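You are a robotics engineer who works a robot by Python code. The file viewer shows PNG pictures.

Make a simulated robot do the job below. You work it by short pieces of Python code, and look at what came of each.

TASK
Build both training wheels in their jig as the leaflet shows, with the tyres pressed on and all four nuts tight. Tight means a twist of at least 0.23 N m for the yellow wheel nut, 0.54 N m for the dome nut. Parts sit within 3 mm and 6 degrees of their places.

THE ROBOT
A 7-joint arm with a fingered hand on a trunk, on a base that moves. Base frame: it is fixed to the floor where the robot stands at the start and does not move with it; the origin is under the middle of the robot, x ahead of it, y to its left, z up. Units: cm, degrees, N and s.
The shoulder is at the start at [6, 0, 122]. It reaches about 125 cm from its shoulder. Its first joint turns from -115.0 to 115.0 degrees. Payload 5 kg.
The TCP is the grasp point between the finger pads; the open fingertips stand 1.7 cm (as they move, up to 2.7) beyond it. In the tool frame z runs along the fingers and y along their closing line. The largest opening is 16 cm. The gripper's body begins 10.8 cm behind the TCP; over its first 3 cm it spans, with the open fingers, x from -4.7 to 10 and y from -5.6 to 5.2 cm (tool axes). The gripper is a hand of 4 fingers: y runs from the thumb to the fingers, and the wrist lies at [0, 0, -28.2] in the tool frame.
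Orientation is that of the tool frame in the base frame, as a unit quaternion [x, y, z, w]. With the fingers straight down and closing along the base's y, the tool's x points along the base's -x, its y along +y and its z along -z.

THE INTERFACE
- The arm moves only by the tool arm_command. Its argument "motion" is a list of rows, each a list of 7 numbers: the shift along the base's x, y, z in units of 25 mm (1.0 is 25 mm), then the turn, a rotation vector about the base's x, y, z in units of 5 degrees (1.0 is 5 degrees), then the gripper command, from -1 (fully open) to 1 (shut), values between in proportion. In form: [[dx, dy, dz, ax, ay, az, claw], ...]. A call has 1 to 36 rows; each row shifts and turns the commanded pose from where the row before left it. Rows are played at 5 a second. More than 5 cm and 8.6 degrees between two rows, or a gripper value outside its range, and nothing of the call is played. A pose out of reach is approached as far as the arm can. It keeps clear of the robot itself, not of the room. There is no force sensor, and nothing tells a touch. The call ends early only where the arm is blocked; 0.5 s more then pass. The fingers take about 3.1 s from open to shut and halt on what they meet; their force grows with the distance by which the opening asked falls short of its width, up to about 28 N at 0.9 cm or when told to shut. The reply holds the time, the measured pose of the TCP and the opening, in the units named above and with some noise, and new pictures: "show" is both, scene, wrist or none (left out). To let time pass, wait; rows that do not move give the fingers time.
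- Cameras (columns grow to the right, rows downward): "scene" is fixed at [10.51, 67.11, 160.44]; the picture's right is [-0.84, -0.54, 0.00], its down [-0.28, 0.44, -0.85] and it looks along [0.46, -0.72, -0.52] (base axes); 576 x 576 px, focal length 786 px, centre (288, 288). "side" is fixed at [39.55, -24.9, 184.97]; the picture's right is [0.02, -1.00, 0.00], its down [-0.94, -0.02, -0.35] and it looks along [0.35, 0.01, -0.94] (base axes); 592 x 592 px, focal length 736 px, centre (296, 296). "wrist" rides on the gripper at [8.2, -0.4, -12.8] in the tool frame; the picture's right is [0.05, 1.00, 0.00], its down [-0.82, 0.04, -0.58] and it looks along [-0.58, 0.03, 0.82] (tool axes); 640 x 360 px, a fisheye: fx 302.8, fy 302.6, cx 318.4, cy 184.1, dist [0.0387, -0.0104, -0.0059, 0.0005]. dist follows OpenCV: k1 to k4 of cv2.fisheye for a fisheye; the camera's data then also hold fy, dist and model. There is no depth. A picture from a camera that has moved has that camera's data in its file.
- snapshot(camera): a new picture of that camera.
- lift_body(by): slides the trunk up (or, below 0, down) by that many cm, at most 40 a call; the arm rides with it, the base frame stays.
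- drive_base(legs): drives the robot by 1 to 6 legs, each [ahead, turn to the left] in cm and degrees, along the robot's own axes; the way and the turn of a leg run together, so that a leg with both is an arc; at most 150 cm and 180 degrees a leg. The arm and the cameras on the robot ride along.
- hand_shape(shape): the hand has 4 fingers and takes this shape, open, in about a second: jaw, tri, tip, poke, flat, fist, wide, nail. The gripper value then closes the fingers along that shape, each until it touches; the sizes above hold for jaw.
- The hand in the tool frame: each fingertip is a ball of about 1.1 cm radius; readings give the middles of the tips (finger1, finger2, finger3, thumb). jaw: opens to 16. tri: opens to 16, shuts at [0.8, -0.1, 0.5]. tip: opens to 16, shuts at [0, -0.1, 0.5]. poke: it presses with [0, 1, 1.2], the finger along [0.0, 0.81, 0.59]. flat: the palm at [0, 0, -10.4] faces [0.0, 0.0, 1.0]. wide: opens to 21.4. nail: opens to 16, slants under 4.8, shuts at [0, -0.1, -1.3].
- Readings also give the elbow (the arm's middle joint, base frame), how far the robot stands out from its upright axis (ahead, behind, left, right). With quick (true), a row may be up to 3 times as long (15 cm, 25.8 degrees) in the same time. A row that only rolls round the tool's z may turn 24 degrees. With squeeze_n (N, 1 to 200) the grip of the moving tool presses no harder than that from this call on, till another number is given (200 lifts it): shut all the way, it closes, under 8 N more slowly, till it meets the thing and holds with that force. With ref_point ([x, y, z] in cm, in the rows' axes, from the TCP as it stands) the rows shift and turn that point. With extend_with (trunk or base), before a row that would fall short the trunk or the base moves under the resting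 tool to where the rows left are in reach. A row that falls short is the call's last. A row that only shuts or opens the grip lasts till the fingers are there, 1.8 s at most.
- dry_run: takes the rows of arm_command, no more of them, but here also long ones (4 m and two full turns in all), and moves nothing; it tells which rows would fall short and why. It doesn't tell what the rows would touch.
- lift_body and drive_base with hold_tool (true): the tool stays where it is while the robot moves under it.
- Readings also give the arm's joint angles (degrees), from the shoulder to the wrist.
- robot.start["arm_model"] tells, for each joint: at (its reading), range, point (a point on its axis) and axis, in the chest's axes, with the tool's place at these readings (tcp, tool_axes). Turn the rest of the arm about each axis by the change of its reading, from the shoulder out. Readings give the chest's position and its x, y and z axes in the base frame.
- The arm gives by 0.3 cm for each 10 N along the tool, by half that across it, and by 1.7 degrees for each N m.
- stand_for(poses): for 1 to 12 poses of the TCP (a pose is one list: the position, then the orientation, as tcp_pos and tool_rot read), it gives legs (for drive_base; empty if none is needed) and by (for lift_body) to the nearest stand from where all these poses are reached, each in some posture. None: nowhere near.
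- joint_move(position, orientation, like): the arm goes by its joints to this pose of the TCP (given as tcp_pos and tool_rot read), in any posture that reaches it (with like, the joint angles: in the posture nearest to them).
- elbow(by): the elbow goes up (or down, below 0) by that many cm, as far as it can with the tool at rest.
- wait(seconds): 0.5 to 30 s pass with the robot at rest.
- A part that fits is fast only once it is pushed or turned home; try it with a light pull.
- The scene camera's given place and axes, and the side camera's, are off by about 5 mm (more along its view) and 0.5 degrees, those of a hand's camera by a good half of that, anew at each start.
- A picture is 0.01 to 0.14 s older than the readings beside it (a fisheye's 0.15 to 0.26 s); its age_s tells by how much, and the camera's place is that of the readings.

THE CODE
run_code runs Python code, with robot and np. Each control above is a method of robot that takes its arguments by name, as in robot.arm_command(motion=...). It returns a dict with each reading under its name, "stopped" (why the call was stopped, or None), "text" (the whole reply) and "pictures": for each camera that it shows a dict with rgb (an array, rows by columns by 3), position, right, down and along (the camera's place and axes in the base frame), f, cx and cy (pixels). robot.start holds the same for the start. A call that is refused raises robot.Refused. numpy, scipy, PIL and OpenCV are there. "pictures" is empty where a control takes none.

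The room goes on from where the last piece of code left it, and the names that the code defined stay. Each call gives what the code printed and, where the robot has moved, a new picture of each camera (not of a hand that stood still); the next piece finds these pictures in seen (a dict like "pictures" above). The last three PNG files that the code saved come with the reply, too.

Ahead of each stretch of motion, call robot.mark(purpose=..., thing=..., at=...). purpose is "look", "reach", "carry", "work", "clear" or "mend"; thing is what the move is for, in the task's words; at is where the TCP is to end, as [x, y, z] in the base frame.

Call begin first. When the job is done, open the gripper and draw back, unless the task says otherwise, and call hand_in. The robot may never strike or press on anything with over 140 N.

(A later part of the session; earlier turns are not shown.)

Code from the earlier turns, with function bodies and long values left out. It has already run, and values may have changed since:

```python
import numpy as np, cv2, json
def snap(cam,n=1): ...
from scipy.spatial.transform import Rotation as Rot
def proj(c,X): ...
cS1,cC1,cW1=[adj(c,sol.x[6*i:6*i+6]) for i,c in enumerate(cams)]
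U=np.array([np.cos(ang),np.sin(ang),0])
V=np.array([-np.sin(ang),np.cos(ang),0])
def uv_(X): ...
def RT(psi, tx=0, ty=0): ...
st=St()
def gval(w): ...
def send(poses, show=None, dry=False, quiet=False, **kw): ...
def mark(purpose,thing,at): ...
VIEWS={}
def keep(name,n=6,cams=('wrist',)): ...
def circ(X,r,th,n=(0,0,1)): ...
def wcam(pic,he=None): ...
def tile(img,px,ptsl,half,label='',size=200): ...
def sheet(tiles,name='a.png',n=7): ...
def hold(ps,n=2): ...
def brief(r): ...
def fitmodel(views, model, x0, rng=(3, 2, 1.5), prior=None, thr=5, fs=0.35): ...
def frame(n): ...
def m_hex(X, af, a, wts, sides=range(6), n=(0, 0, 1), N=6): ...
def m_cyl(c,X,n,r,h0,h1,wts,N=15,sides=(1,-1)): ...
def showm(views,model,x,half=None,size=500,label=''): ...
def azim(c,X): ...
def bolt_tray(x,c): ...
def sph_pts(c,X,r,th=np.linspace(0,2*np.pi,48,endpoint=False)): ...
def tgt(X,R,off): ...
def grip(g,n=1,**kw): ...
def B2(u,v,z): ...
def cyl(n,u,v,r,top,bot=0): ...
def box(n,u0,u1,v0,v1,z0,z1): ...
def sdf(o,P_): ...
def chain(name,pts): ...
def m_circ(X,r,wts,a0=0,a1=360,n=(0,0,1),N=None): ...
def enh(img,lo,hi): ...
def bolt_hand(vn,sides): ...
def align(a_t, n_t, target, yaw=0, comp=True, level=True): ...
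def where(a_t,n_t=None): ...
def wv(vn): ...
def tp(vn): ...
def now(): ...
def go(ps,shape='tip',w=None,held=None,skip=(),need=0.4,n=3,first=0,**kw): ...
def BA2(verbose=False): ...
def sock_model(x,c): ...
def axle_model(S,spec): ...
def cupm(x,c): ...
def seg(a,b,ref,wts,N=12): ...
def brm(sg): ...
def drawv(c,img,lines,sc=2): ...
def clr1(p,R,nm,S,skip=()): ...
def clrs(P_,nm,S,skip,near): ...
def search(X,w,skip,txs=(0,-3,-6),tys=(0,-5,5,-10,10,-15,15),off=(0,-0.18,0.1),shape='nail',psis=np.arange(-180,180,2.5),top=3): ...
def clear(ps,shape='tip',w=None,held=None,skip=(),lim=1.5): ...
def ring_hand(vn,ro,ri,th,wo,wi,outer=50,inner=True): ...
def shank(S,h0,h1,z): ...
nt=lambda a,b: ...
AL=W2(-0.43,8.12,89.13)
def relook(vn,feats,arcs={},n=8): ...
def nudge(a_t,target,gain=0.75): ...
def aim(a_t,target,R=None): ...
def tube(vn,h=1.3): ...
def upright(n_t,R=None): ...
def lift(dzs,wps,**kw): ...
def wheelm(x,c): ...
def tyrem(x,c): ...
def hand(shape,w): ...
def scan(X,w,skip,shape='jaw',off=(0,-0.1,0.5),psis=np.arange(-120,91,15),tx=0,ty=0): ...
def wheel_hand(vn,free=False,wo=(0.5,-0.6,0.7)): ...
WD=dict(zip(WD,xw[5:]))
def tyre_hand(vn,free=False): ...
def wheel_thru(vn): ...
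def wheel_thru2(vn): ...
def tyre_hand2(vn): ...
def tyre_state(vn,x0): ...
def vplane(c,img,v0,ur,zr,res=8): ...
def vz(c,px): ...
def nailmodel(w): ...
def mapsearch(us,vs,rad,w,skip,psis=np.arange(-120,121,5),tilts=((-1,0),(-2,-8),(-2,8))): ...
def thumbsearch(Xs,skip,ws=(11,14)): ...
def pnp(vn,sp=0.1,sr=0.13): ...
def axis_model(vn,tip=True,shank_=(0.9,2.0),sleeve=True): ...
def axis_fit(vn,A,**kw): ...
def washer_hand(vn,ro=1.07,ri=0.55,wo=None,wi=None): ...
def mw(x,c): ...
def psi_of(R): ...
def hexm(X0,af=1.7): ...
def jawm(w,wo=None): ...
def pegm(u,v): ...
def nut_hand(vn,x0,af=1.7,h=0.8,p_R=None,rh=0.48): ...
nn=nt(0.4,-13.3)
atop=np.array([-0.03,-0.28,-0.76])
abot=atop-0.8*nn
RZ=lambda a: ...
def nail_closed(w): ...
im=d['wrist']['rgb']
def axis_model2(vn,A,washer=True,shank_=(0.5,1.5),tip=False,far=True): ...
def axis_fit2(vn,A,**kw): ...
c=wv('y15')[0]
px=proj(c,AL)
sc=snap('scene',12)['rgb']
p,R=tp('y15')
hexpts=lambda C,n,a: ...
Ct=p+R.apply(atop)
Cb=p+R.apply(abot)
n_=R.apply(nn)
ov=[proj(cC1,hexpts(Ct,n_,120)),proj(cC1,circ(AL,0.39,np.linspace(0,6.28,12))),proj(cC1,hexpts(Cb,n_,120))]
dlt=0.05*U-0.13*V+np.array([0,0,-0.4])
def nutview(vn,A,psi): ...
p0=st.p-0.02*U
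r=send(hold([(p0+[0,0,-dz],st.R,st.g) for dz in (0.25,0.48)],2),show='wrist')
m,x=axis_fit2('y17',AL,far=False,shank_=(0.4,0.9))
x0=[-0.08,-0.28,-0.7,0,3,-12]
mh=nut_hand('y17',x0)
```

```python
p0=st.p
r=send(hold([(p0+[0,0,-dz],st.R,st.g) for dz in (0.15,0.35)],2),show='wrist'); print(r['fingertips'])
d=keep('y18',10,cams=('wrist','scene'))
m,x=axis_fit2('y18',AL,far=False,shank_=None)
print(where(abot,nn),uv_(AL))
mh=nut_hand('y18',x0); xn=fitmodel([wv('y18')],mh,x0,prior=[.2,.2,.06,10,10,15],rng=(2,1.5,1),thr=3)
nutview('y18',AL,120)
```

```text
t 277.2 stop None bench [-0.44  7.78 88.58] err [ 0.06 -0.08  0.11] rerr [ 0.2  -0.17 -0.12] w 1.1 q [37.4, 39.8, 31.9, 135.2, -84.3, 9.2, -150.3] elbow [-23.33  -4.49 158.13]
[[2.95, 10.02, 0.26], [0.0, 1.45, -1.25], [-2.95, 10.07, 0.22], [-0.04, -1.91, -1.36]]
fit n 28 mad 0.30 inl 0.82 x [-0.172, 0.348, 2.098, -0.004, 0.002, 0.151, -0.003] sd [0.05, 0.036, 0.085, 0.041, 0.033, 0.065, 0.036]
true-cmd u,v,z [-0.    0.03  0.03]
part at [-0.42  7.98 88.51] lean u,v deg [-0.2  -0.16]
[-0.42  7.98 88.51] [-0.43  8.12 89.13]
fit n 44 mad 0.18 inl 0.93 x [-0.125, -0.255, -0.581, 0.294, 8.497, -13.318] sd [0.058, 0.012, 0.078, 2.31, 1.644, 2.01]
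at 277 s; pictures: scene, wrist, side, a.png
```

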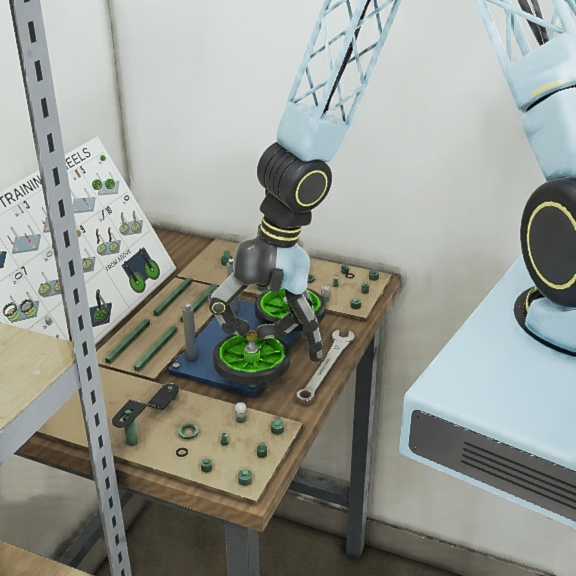

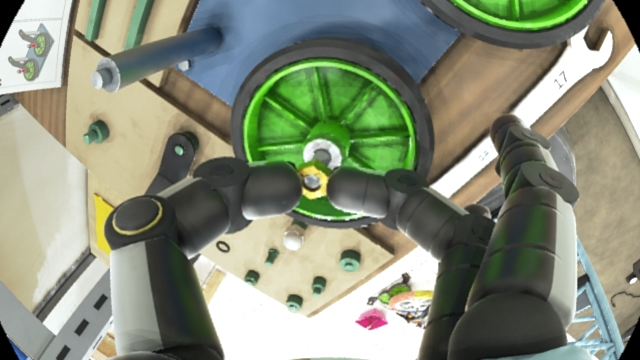

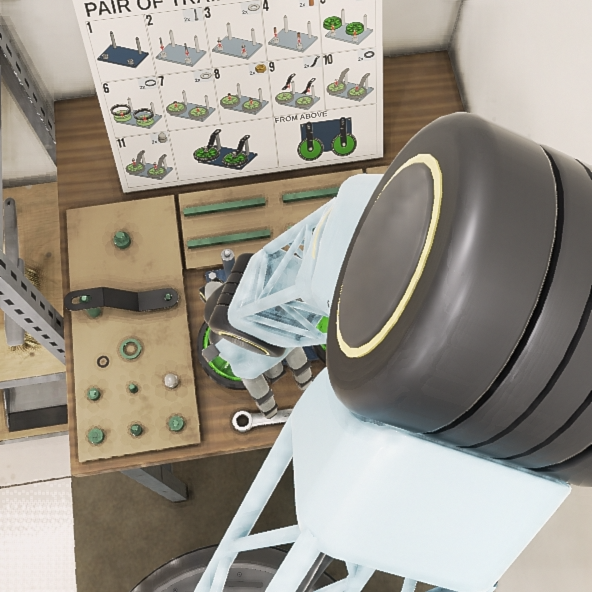

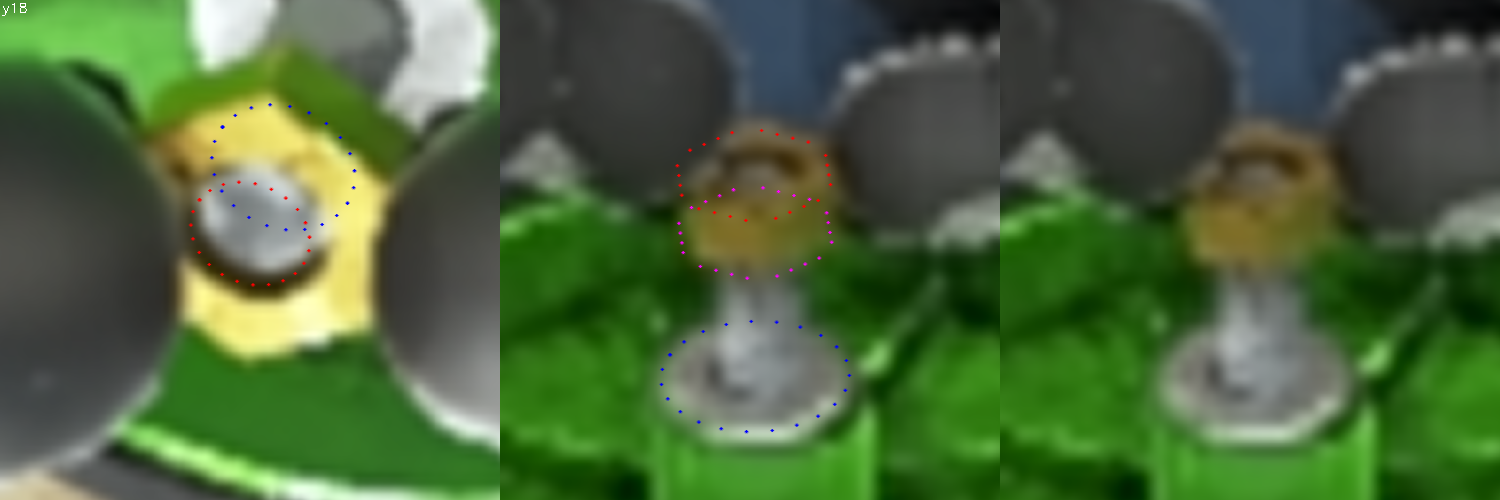

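```python
ac=np.array([-0.03,-0.17,-0.4]); C0=st.p+st.R.apply(ac); Ra=st.R; Rb=RT(120)
ps=[]
for f,dz in ((0.2,0.1),(0.5,0.25),(0.8,0.45),(1.0,0.7),(1.0,0.95)):
    R=Rot.from_rotvec((Rb*Ra.inv()).as_rotvec()*f)*Ra; ps.append((C0-[0,0,dz]-R.apply(ac),R,st.g))
r=go(ps,'nail',w=1.2,skip=('axleL','hubL'),need=0.3,n=2); print(r['fingertips'])
d=keep('y19',10,cams=('wrist','scene'))
m,x=axis_fit2('y19',AL,far=False,shank_=None,washer=False,tip=True)
c,im=wv('y19'); sc=d['scene']['rgb']
sheet([tile(im,np.array([316,182]),[],35,size=600),tile(sc,proj(cC1,AL)+[0,6],[],18,size=600)],'a.png')
```

```text
5 rows []
t 278.7 stop None bench [-0.46  7.8  87.45] err [ 0.11 -0.   -0.11] rerr [-0.15 -0.09  0.01] w 1.06 q [37.0, 45.0, 39.1, 128.9, -65.7, 29.5, -165.2] elbow [-20.74  -6.41 155.  ]
[[2.95, 10.02, 0.26], [0.0, 1.45, -1.25], [-2.95, 10.07, 0.22], [0.01, -1.9, -1.54]]
fit n 14 mad 0.13 inl 0.79 x [-0.185, -0.165, 1.399, 0.024, -0.195, 0.0, 0.0] sd [0.083, 0.045, 0.112, 0.078, 0.047, 0.053, 0.053]
true-cmd u,v,z [0.09 0.05 0.23]
at 279 s; pictures: scene, wrist, side, a.png
```

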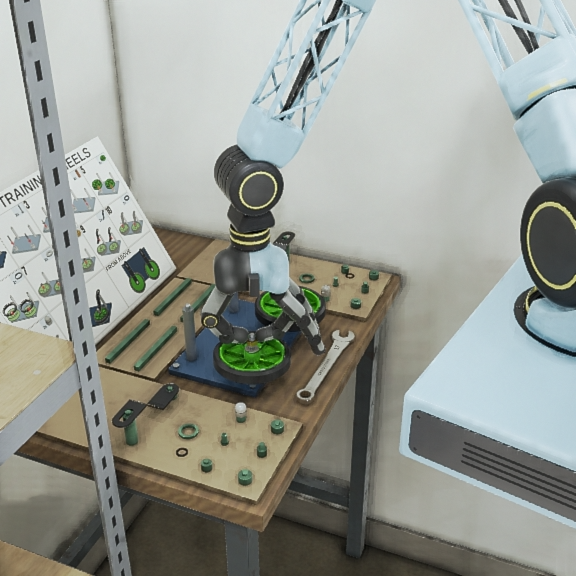

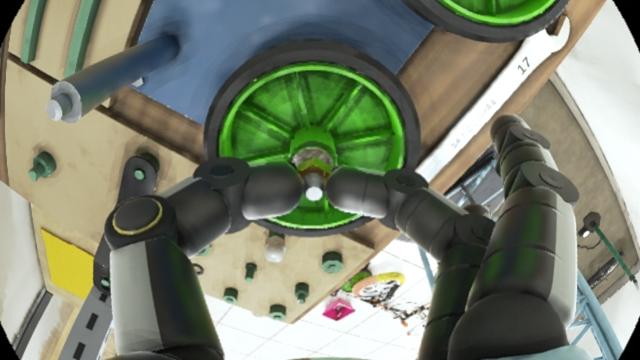

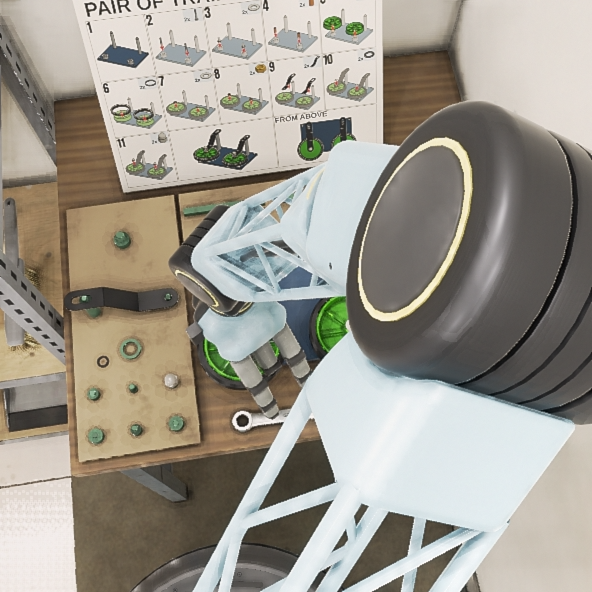

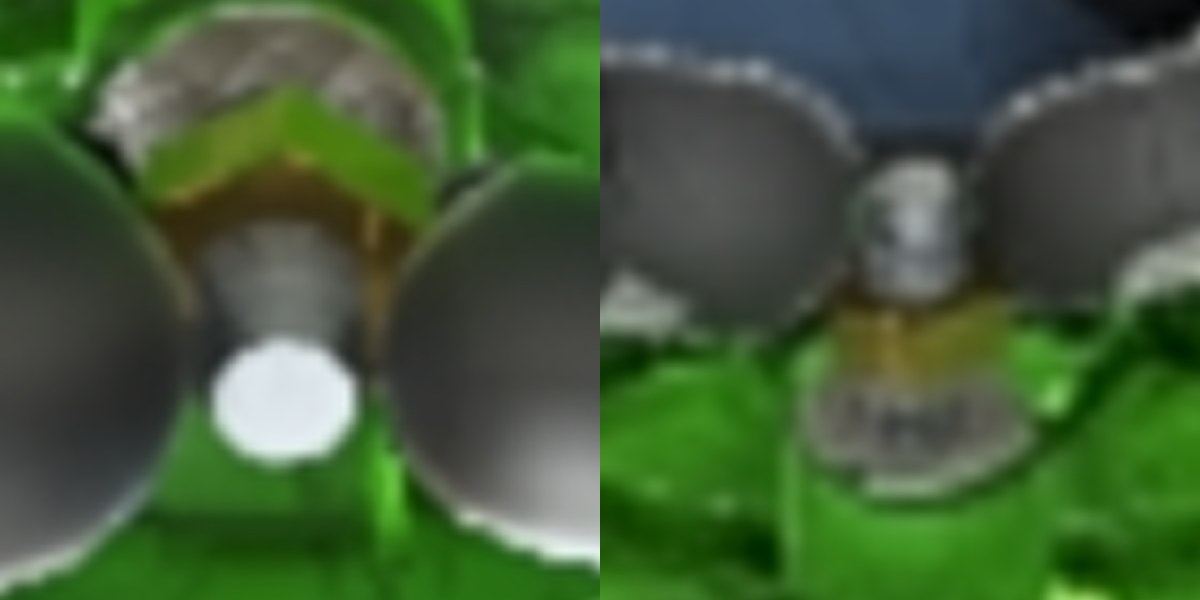

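```python
def nut_axle(vn,A,z0,a0,washer=True,tip=True,rim=True,ylim=0.75,top=False,h=0.8):
    VIEWS[vn]['fix']=np.zeros(6); p,R=tp(vn); c0=wv(vn)[0]; n=np.array([0,0,1.])
    zc=0.5*(p[2]+VIEWS[vn]['cmd'][2]); az=azim(c0,A)
    ang=[((a0+60*i+30-az+180)%360-180) for i in range(6)]; near=[i for i in range(6) if abs(ang[i])<75]
    def raw(x):
        C=A*[1,1,0]+x[0]*U+x[1]*V+[0,0,86.38+x[2]]; o=[]
        o.append(m_hex(C+n*(x[3]-86.38),1.7,x[4],None,near,n,N=8))
        if top: o.append(m_hex(C+n*(x[3]-86.38+h),1.7,x[4],None,near,n,N=8))
        if rim: o.append(m_circ(C+x[5]*U+x[6]*V-n*WD['dt'],WD['ri'],(0,1,0),az-70,az+70,n,N=28))
        if washer: o.append(m_circ(C+n*0.2,1.085,(-0.5,0.5,-1),az-50,az+50,n,N=12))
        if tip: o.append(m_circ(C+n*2.75,0.39,None,az+95,az+265,n,N=16))
        return o
    x0=np.array([0,0,p[2]-zc,z0,a0,0,0]); r0=raw(x0); ks=[np.ones(len(a[0]),bool) for a in r0]
    for j in range(2 if top else 1): ks[j]=np.abs(R.inv().apply(r0[j][0]-A)[:,1])<ylim
    m=lambda x,c:[(P_[k],T_[k],ref[k],w) for (P_,T_,ref,w),k in zip(raw(x),ks)]
    x=fitmodel([wv(vn)],m,x0,prior=[.2,.2,.08,.3,10,.03,.03],rng=(4,2.5,1.5),thr=4)
    e=p-(x[0]*U+x[1]*V+[0,0,x[2]])-VIEWS[vn]['cmd']
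    print('nut bottom %.2f corner %.1f  true-cmd u,v,z'%(x[3],x[4]),np.round([e@U,e@V,e[2]],2),'axle in tool',R.inv().apply(A+x[0]*U+x[1]*V-p)[:2])
    return m,x
m,x=nut_axle('y19',AL,87.2,120)
sheet(showm([wv('y19')],m,x,size=700)+[tile(wv('y19')[1],np.array([316,175]),[proj(wv('y19')[0],a[0]) for a in m(x,0)],35,size=700)],'a.png')
```

```text
fit n 49 mad 0.17 inl 0.88 x [0.078, -0.219, -0.064, 87.388, 119.037, 0.09, -0.021] sd [0.028, 0.041, 0.064, 0.03, 2.266, 0.033, 0.031]
nut bottom 87.39 corner 119.0  true-cmd u,v,z [ 0.03  0.2  -0.04] axle in tool [-0.03 -0.14]
at 279 s; pictures: a.png
```

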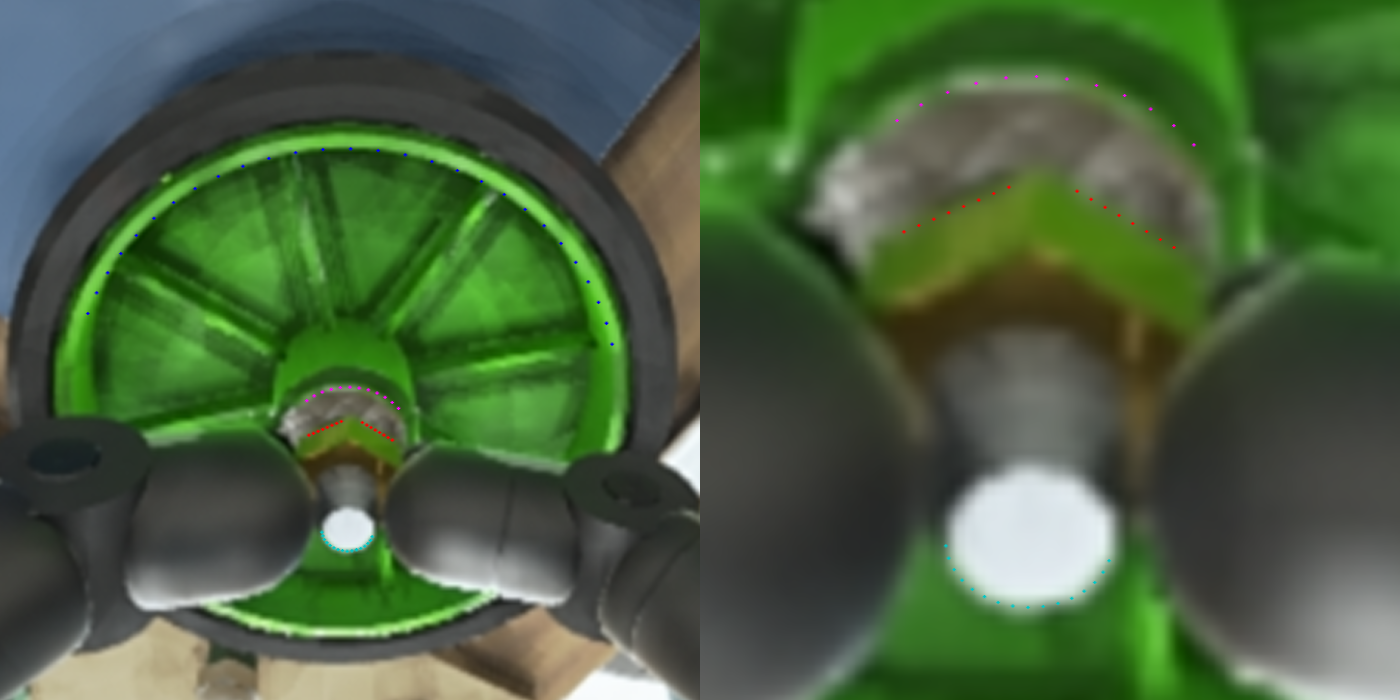

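```python
p0=st.p
r=send(hold([(p0+[0,0,-dz],st.R,st.g) for dz in (0.2,0.4)],2),show='wrist'); print(r['fingertips'])
d=keep('y20',10,cams=('wrist','scene'))
m,x=nut_axle('y20',AL,87.1,120)
sheet([tile(wv('y20')[1],np.array([316,175]),[proj(wv('y20')[0],a[0]) for a in m(x,0)],35,size=600),tile(d['scene']['rgb'],proj(cC1,AL)+[0,6],[],18,size=600)],'a.png')
```

```text
t 279.6 stop None bench [-0.52  7.8  87.26] err [ 0.05 -0.02  0.1 ] rerr [-0.19 -0.12  0.09] w 1.1 q [36.6, 45.2, 38.7, 128.9, -66.3, 29.2, -164.8] elbow [-20.25  -6.24 154.84]
[[2.95, 10.02, 0.26], [-0.04, 1.4, -1.32], [-2.95, 10.07, 0.22], [0.01, -1.9, -1.54]]
fit n 69 mad 0.18 inl 0.88 x [0.026, -0.233, 0.021, 87.157, 120.944, 0.065, -0.037] sd [0.027, 0.039, 0.06, 0.029, 1.882, 0.025, 0.03]
nut bottom 87.16 corner 120.9  true-cmd u,v,z [0.02 0.2  0.08] axle in tool [-0.01 -0.15]
at 280 s; pictures: scene, wrist, side, a.png
```

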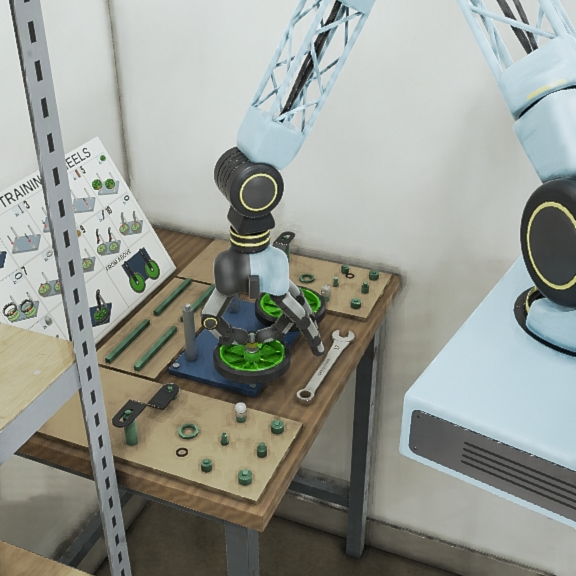

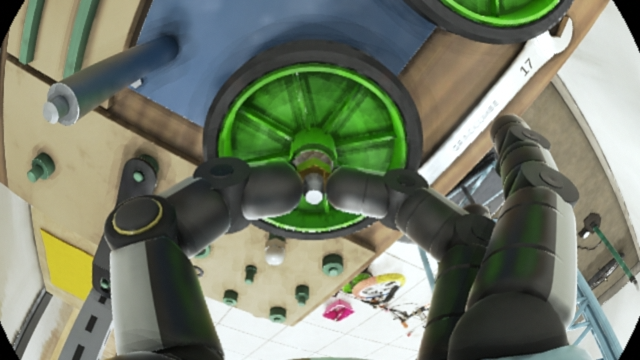

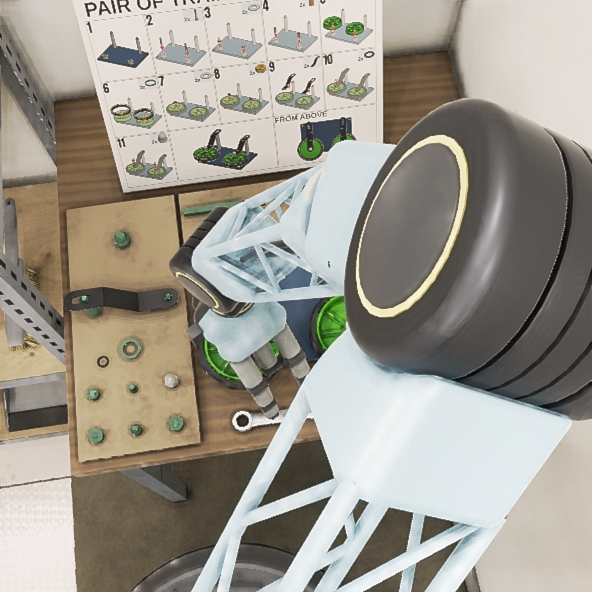

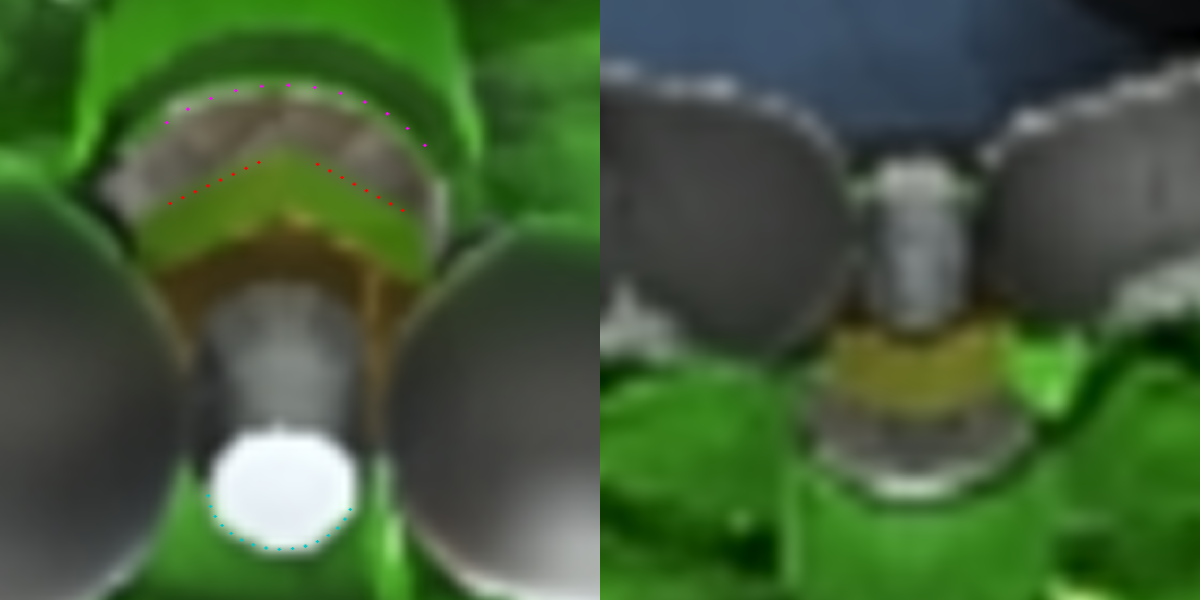

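```python
a_c=np.array([-0.1,-0.30,0]); Cc=st.p+st.R.apply(a_c); print(uv_(Cc))
def turn(psi0,psi1,dz=0,step=20,g=None,ac=None,C=None,z0=None):
    ac=a_c if ac is None else ac; C=Cc if C is None else C; z0=st.p[2] if z0 is None else z0
    n=int(np.ceil(abs(psi1-psi0)/step-1e-6)); out=[]
    for i in range(1,n+1):
        f=i/n; R=RT(psi0+(psi1-psi0)*f); p=C-R.apply(ac); p[2]=z0+dz*f; out.append((p,R,st.g if g is None else g))
    return out
ps=turn(120,-45,-0.25,20)
try: print(send(ps,dry=True))
except Exception as e: print('refused',e)
nm,S=nail_closed(1.1)
print([clr1(p,R,nm,S,('axleL','hubL','asmL'))[0] for p,R,g in ps])
rows=[[0,0,0,0,0,-4.0,1.0]]*8
off=st.R.apply(a_c)
try: print(robot.dry_run(motion=rows,ref_point=[float(v) for v in off])['text'])
except Exception as e: print('refused',e)
```

```text
[-0.36  8.06 87.15]
every row is in reach
fingertips at the last pose, as now bent (base frame): [[73.2, -6.3, 86.7], [70.7, -15.1, 88.2], [78.1, -9.7, 86.7], [68.8, -17.7, 88.4]]
[(2.49, 'postL', 'thumb'), (2.38, 'postL', 'thumb'), (3.55, 'postL', 'thumb'), (2.08, 'domeL', 'idle'), (1.52, 'domeL', 'idle'), (1.66, 'domeL', 'idle'), (1.52, 'domeL', 'idle'), (3.21, 'brLoL', 'idle'), (2.59, 'postL', 'idle')]
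every row is in reach
fingertips at the last pose, as now bent (base frame): [[72.3, -6.0, 86.9], [70.6, -15.0, 88.4], [77.5, -9.1, 86.9], [68.9, -17.8, 88.6]]
at 280 s; pictures: scene, wrist, side
```

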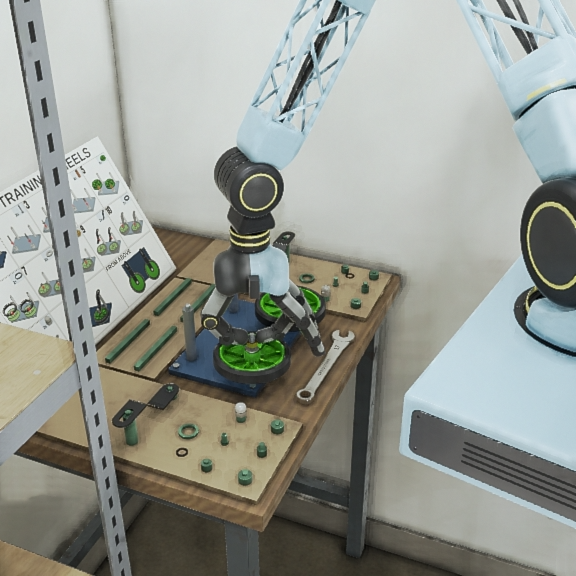

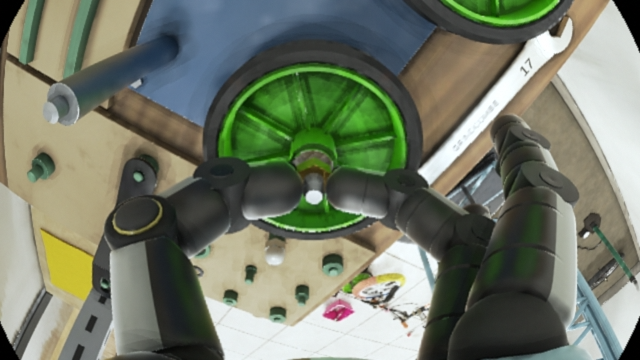

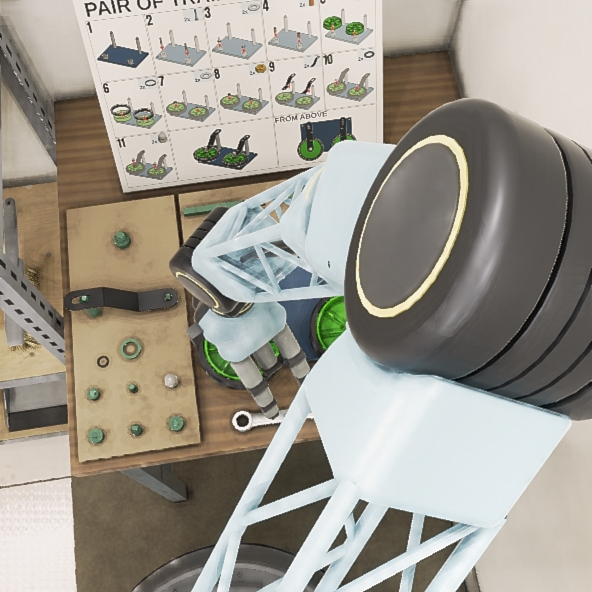

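```python
mark('work','yellow wheel nut',ps[-1][0])
try:
    r=send(hold(ps,2),show='wrist')
except robot.Refused as e:
    print('refused',e); r=None
if r:
    print(r['fingertips'],r["joints allow a turn about the tool's z of"])
    d=keep('y21',10,cams=('wrist','scene'))
    m,x=nut_axle('y21',AL,87.0,-45)
    sheet([tile(wv('y21')[1],np.array([316,175]),[proj(wv('y21')[0],a[0]) for a in m(x,0)],35,size=600),tile(d['scene']['rgb'],proj(cC1,AL)+[0,6],[],18,size=600)],'a.png')
```

```text
t 282.1 stop None bench [-0.02  8.17 86.94] err [ 0.22 -0.14  0.03] rerr [ 0.05 -0.19 -0.45] w 1.16 q [8.0, 37.9, 5.8, 128.4, -14.6, 14.2, -44.3] elbow [-15.86   9.2  158.41]
[[2.95, 10.02, 0.26], [-0.04, 1.4, -1.32], [-2.95, 10.07, 0.22], [0.01, -1.9, -1.54]] [300.0, -180.0]
fit n 59 mad 0.15 inl 0.88 x [0.147, 0.144, 0.081, 87.231, -45.955, 0.068, -0.14] sd [0.027, 0.027, 0.062, 0.026, 2.136, 0.021, 0.021]
nut bottom 87.23 corner -46.0  true-cmd u,v,z [ 0.05 -0.32 -0.05] axle in tool [ 0.24 -0.11]
at 282 s; pictures: scene, wrist, side, a.png
```

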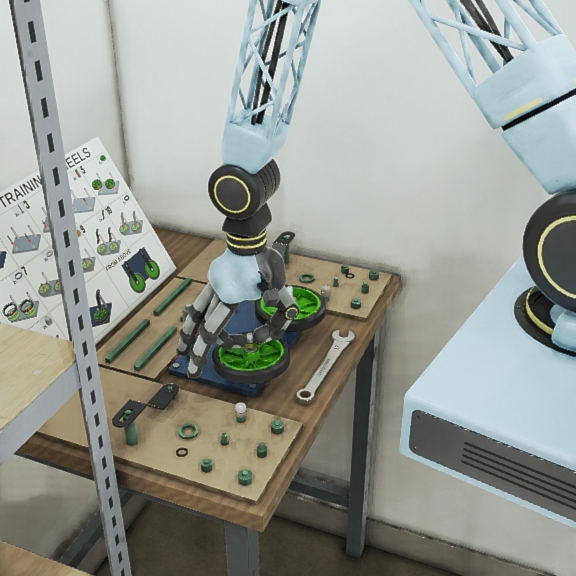

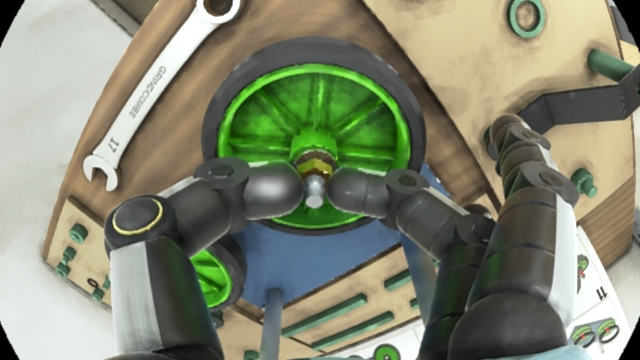

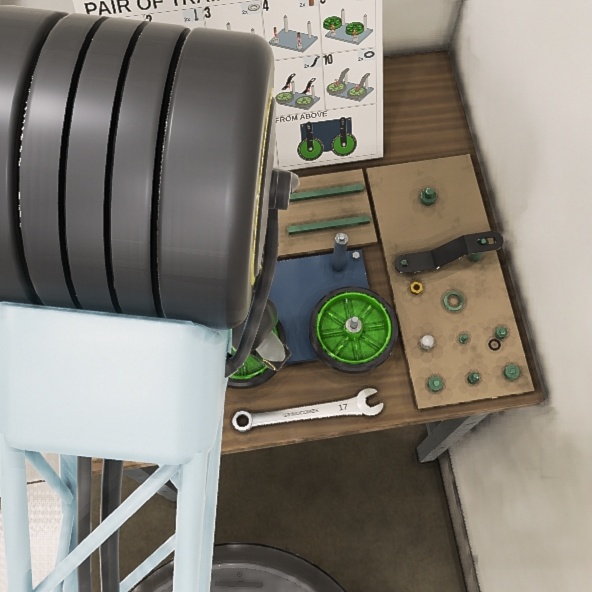

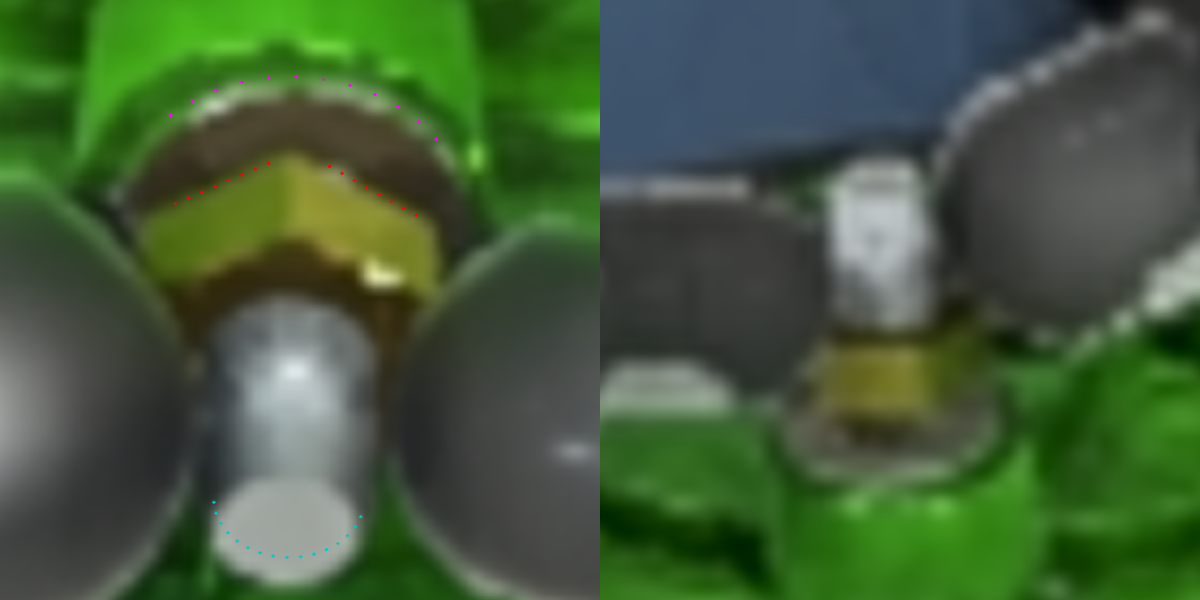

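```python
def nut_axle(vn,A,z0,a0,washer=True,tip=True,rim=True,ylim=0.75,top=False,h=0.8,d0=(0,0),rng=(5,3,2,1.5),zw=86.58):
    VIEWS[vn]['fix']=np.zeros(6); p,R=tp(vn); c0=wv(vn)[0]
    zc=0.5*(p[2]+VIEWS[vn]['cmd'][2]); az=azim(c0,A)
    ang=[((a0+60*i+30-az+180)%360-180) for i in range(6)]; near=[i for i in range(6) if abs(ang[i])<75]
    def raw(x):
        n=np.array([0,0,1.])+np.radians(x[5])*U+np.radians(x[6])*V
        C=A*[1,1,0]+x[0]*U+x[1]*V+[0,0,86.38+x[2]]; o=[]
        o.append(m_hex(C+n*(x[3]-86.38),1.7,x[4],None,near,n,N=8))
        if top: o.append(m_hex(C+n*(x[3]-86.38+h),1.7,x[4],None,near,n,N=8))
        if rim: o.append(m_circ(C+x[7]*U+x[8]*V-n*WD['dt'],WD['ri'],(0,1,0),az-80,az+80,n,N=28))
        if washer: o.append(m_circ(C+x[9]*U+x[10]*V+n*(zw-86.38-0.1),1.085,(-0.7,0.6,-1),az-50,az+50,n,N=12))
        if tip: o.append(m_circ(C+n*2.75,0.39,(-1,0,-1),az+110,az+250,n,N=16))
        return o
    x0=np.array([d0[0],d0[1],p[2]-zc,z0,a0,0,0,0,0,0,0]); r0=raw(x0); ks=[np.ones(len(a[0]),bool) for a in r0]
    for j in range(2 if top else 1): ks[j]=np.abs(R.inv().apply(r0[j][0]-A-d0[0]*U-d0[1]*V)[:,1])<ylim
    m=lambda x,c:[(P_[k],T_[k],ref[k],w) for (P_,T_,ref,w),k in zip(raw(x),ks)]
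    x=fitmodel([wv(vn)],m,x0,prior=[.25,.25,.06,.3,10,1.0,1.0,.02,.02,.03,.03],rng=rng,thr=4)
    print('nut bottom %.2f corner %.1f lean'%(x[3],x[4]),np.round(x[5:7],1),'axle in tool',R.inv().apply(A+x[0]*U+x[1]*V-p)[:2],'tcp z over hub %.2f'%(p[2]-86.38-x[2]))
    return m,x
ts=[]
for vn,z,a,d0 in (('y19',87.4,120,(0.08,-0.2)),('y20',87.15,120,(0.03,-0.2)),('y21',87.0,-45,(0.3,0.0))):
    m,x=nut_axle(vn,AL,z,a,d0=d0)
    ts+=[tile(wv(vn)[1],np.array([316,175]),[proj(wv(vn)[0],a[0]) for a in m(x,0)],35,size=500)]
ts+=[tile(VIEWS[vn]['scene']['rgb'],proj(cC1,AL)+[0,10],[],16,size=500) for vn in ('y19','y20','y21')]
sheet(ts,'a.png',3)
```

```text
fit n 68 mad 0.11 inl 0.94 x [0.088, -0.112, -0.091, 87.309, 119.962, -0.584, -2.06, 0.08, -0.123, 0.062, -0.005] sd [0.031, 0.032, 0.074, 0.038, 2.74, 0.827, 1.149, 0.033, 0.03, 0.032, 0.028]
nut bottom 87.31 corner 120.0 lean [-0.6 -2.1] axle in tool [-0.11 -0.2 ] tcp z over hub 1.16
fit n 70 mad 0.10 inl 0.97 x [-0.011, -0.127, -0.056, 87.074, 119.953, -0.078, -1.13, 0.089, -0.129, 0.065, -0.011] sd [0.042, 0.041, 0.113, 0.041, 1.991, 0.72, 1.382, 0.036, 0.033, 0.03, 0.027]
nut bottom 87.07 corner 120.0 lean [-0.1 -1.1] axle in tool [-0.12 -0.17] tcp z over hub 0.93
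fit n 71 mad 0.12 inl 0.96 x [0.275, 0.001, 0.005, 86.939, -45.091, 1.202, -0.962, -0.058, 0.001, -0.037, 0.13] sd [0.029, 0.022, 0.068, 0.035, 2.075, 0.946, 0.851, 0.026, 0.019, 0.027, 0.023]
nut bottom 86.94 corner -45.1 lean [ 1.2 -1. ] axle in tool [ 0.05 -0.12] tcp z over hub 0.55
at 282 s; pictures: a.png
```

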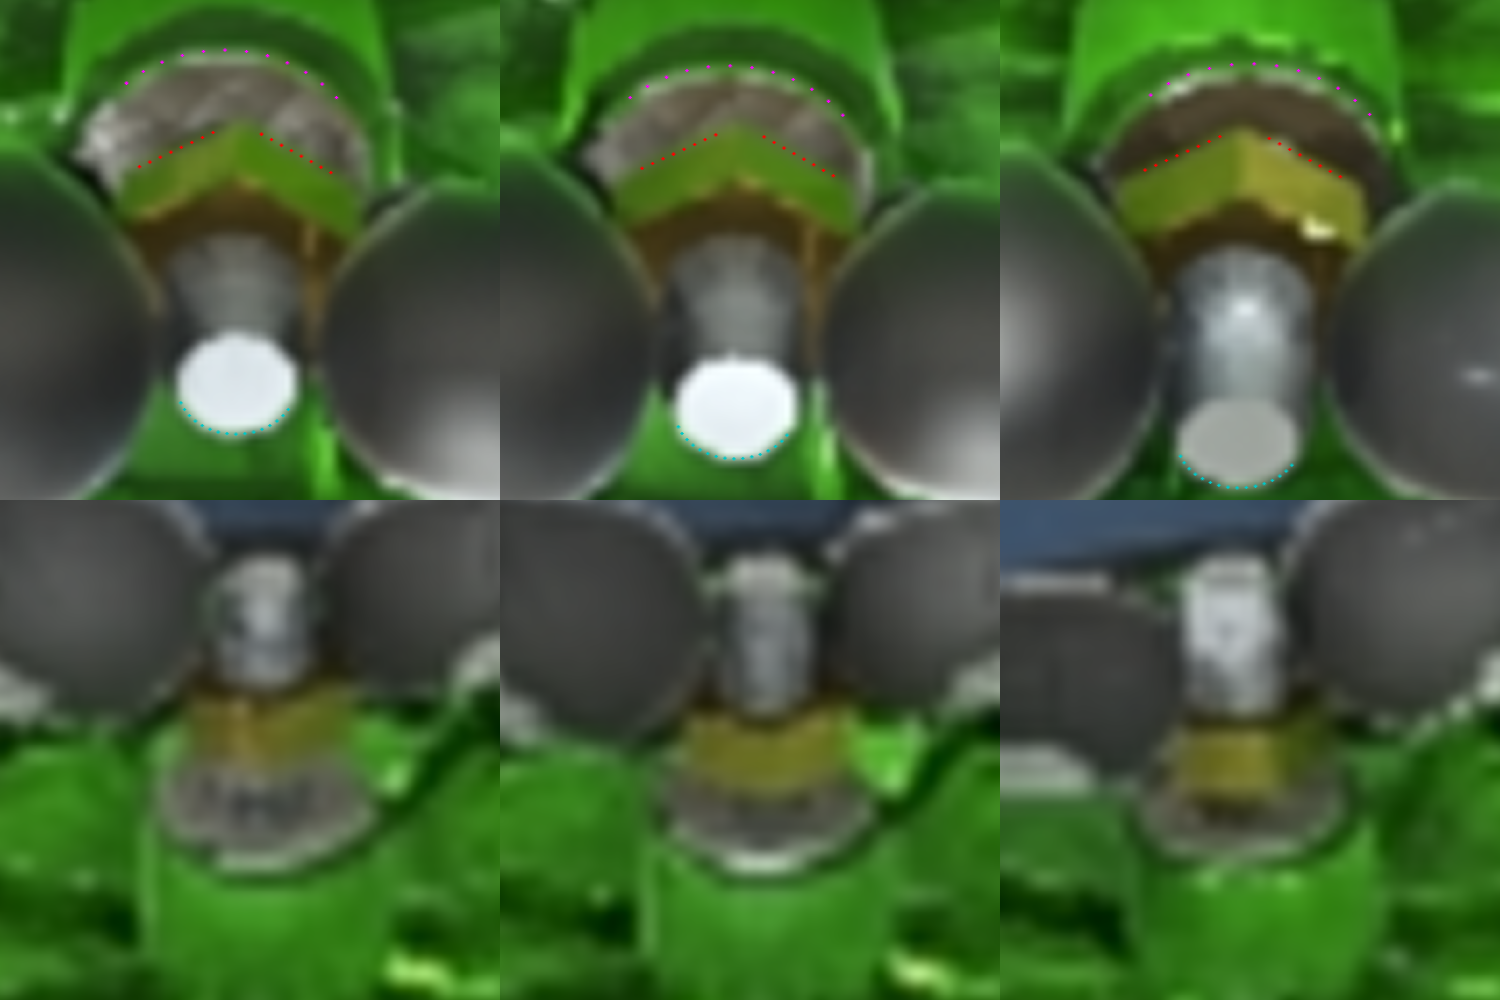

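```python
a_j=np.array([-0.14,-0.2,0]); CL=AL.copy()
def P_at(psi,z,C,ac=None):
    R=RT(psi); p=C-R.apply(a_j if ac is None else ac); p[2]=z; return p,R
g=gval(3.2); p0=st.p; p1,R1=P_at(-45,88.5,CL)
r=send([(p0,st.R,g),(p0+(p1-p0)*0.4,R1,g),(p1,R1,g)],quiet=True)
r=robot.hand_shape(shape='jaw'); st.last=r; st.g=-1
g=gval(2.7)
psis=[-41,-34,-24,-12,0,12,24,36,48,59,68,73,75]
ps=[P_at(a,88.5-0.35*i/12,CL)+(g,) for i,a in enumerate(psis)]
for i,(p,R,_) in enumerate(ps):
    nm,S=jawm(max(2.7,16-0.9*i)); print(psis[i],clr1(p,R,nm,S,('axleL','hubL'))[:2])
```

```text
-41 [(2.21, 'asmL', 'thumb'), (3.45, 'postL', 'f13')]
-34 [(1.84, 'asmL', 'thumb'), (3.11, 'asmR', 'thumb')]
-24 [(1.49, 'asmL', 'thumb'), (2.28, 'asmR', 'thumb')]
-12 [(1.18, 'asmL', 'thumb'), (1.77, 'asmR', 'thumb')]
0 [(0.91, 'asmL', 'thumb'), (1.81, 'asmR', 'thumb')]
12 [(0.7, 'asmL', 'thumb'), (2.34, 'asmR', 'thumb')]
24 [(0.58, 'asmL', 'thumb'), (3.25, 'asmR', 'thumb')]
36 [(0.55, 'asmL', 'thumb'), (3.8, 'domeL', 'f13')]
48 [(0.52, 'asmL', 'thumb'), (4.05, 'domeL', 'f13')]
59 [(0.49, 'asmL', 'thumb'), (4.03, 'postL', 'thumb')]
68 [(0.46, 'asmL', 'thumb'), (3.26, 'postL', 'thumb')]
73 [(0.43, 'asmL', 'thumb'), (3.0, 'postL', 'thumb')]
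75 [(0.4, 'asmL', 'thumb'), (3.01, 'postL', 'thumb')]
at 285 s; pictures: scene, wrist, side
```

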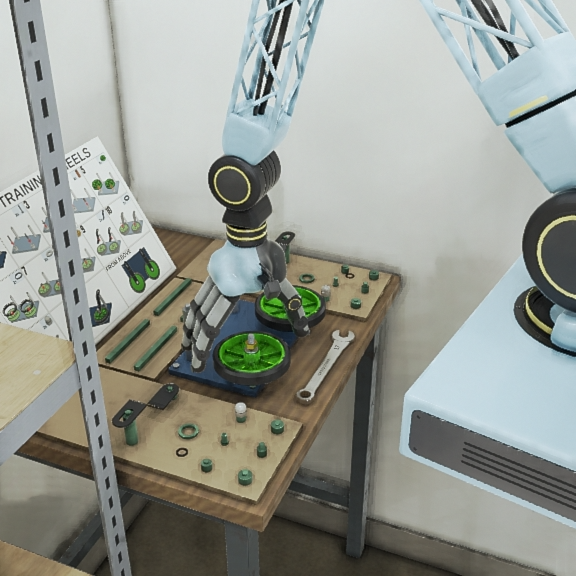

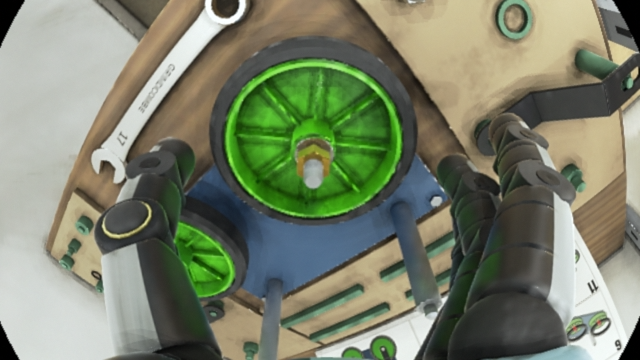

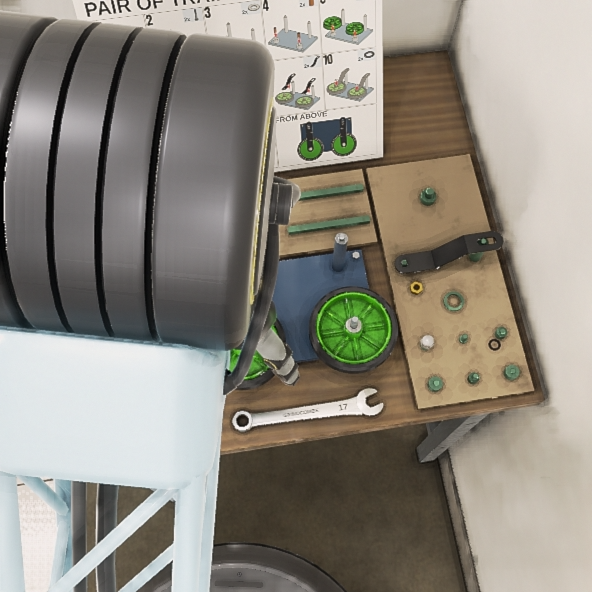

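```python
d=keep('z1',10,cams=('wrist','scene'))
m,x=nut_axle('z1',AL,86.95,-45,d0=(0.1,0.1),ylim=1.1,top=True)
ts=[tile(wv('z1')[1],np.array([316,165]),[proj(wv('z1')[0],a[0]) for a in m(x,0)],32,size=500),tile(d['scene']['rgb'],proj(cC1,AL)+[0,10],[],16,size=500)]
a0=x[4]
r=send(hold(ps,2),show='wrist'); print(r['fingertips'],r["joints allow a turn about the tool's z of"])
d=keep('z2',10,cams=('wrist','scene'))
m,x=nut_axle('z2',AL,86.95,75,d0=(0.0,-0.1),ylim=1.1,top=True)
ts+=[tile(wv('z2')[1],np.array([316,165]),[proj(wv('z2')[0],a[0]) for a in m(x,0)],40,size=500),tile(d['scene']['rgb'],proj(cC1,AL)+[0,10],[],16,size=500)]
sheet(ts,'a.png',2)
```

```text
fit n 87 mad 0.13 inl 0.89 x [-0.013, -0.004, -0.019, 87.027, -43.342, 0.911, -0.493, -0.014, -0.004, -0.014, 0.065] sd [0.024, 0.021, 0.056, 0.028, 2.145, 0.659, 0.645, 0.023, 0.019, 0.024, 0.027]
nut bottom 87.03 corner -43.3 lean [ 0.9 -0.5] axle in tool [-0.  -0.2] tcp z over hub 2.13
t 288.4 stop None bench [-0.45  8.02 88.1 ] err [ 0.21  0.01 -0.05] rerr [-0.06  0.02  0.22] w 2.78 q [30.4, 41.0, 31.5, 129.1, -55.9, 24.6, -128.1] elbow [-19.6   -1.98 157.09]
[[2.97, 2.39, 0.58], [-0.01, 2.27, 0.71], [-3.0, 2.43, 0.63], [0.02, -2.74, 0.37]] [360.0, -60.0]
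fit n 80 mad 0.15 inl 0.90 x [0.13, -0.066, -0.011, 86.978, 76.633, -0.463, -0.146, -0.018, -0.108, -0.007, -0.023] sd [0.025, 0.053, 0.077, 0.037, 1.831, 0.611, 0.709, 0.024, 0.042, 0.026, 0.027]
nut bottom 86.98 corner 76.6 lean [-0.5 -0.1] axle in tool [-0.08 -0.14] tcp z over hub 1.73
at 288 s; pictures: scene, wrist, side, a.png
```

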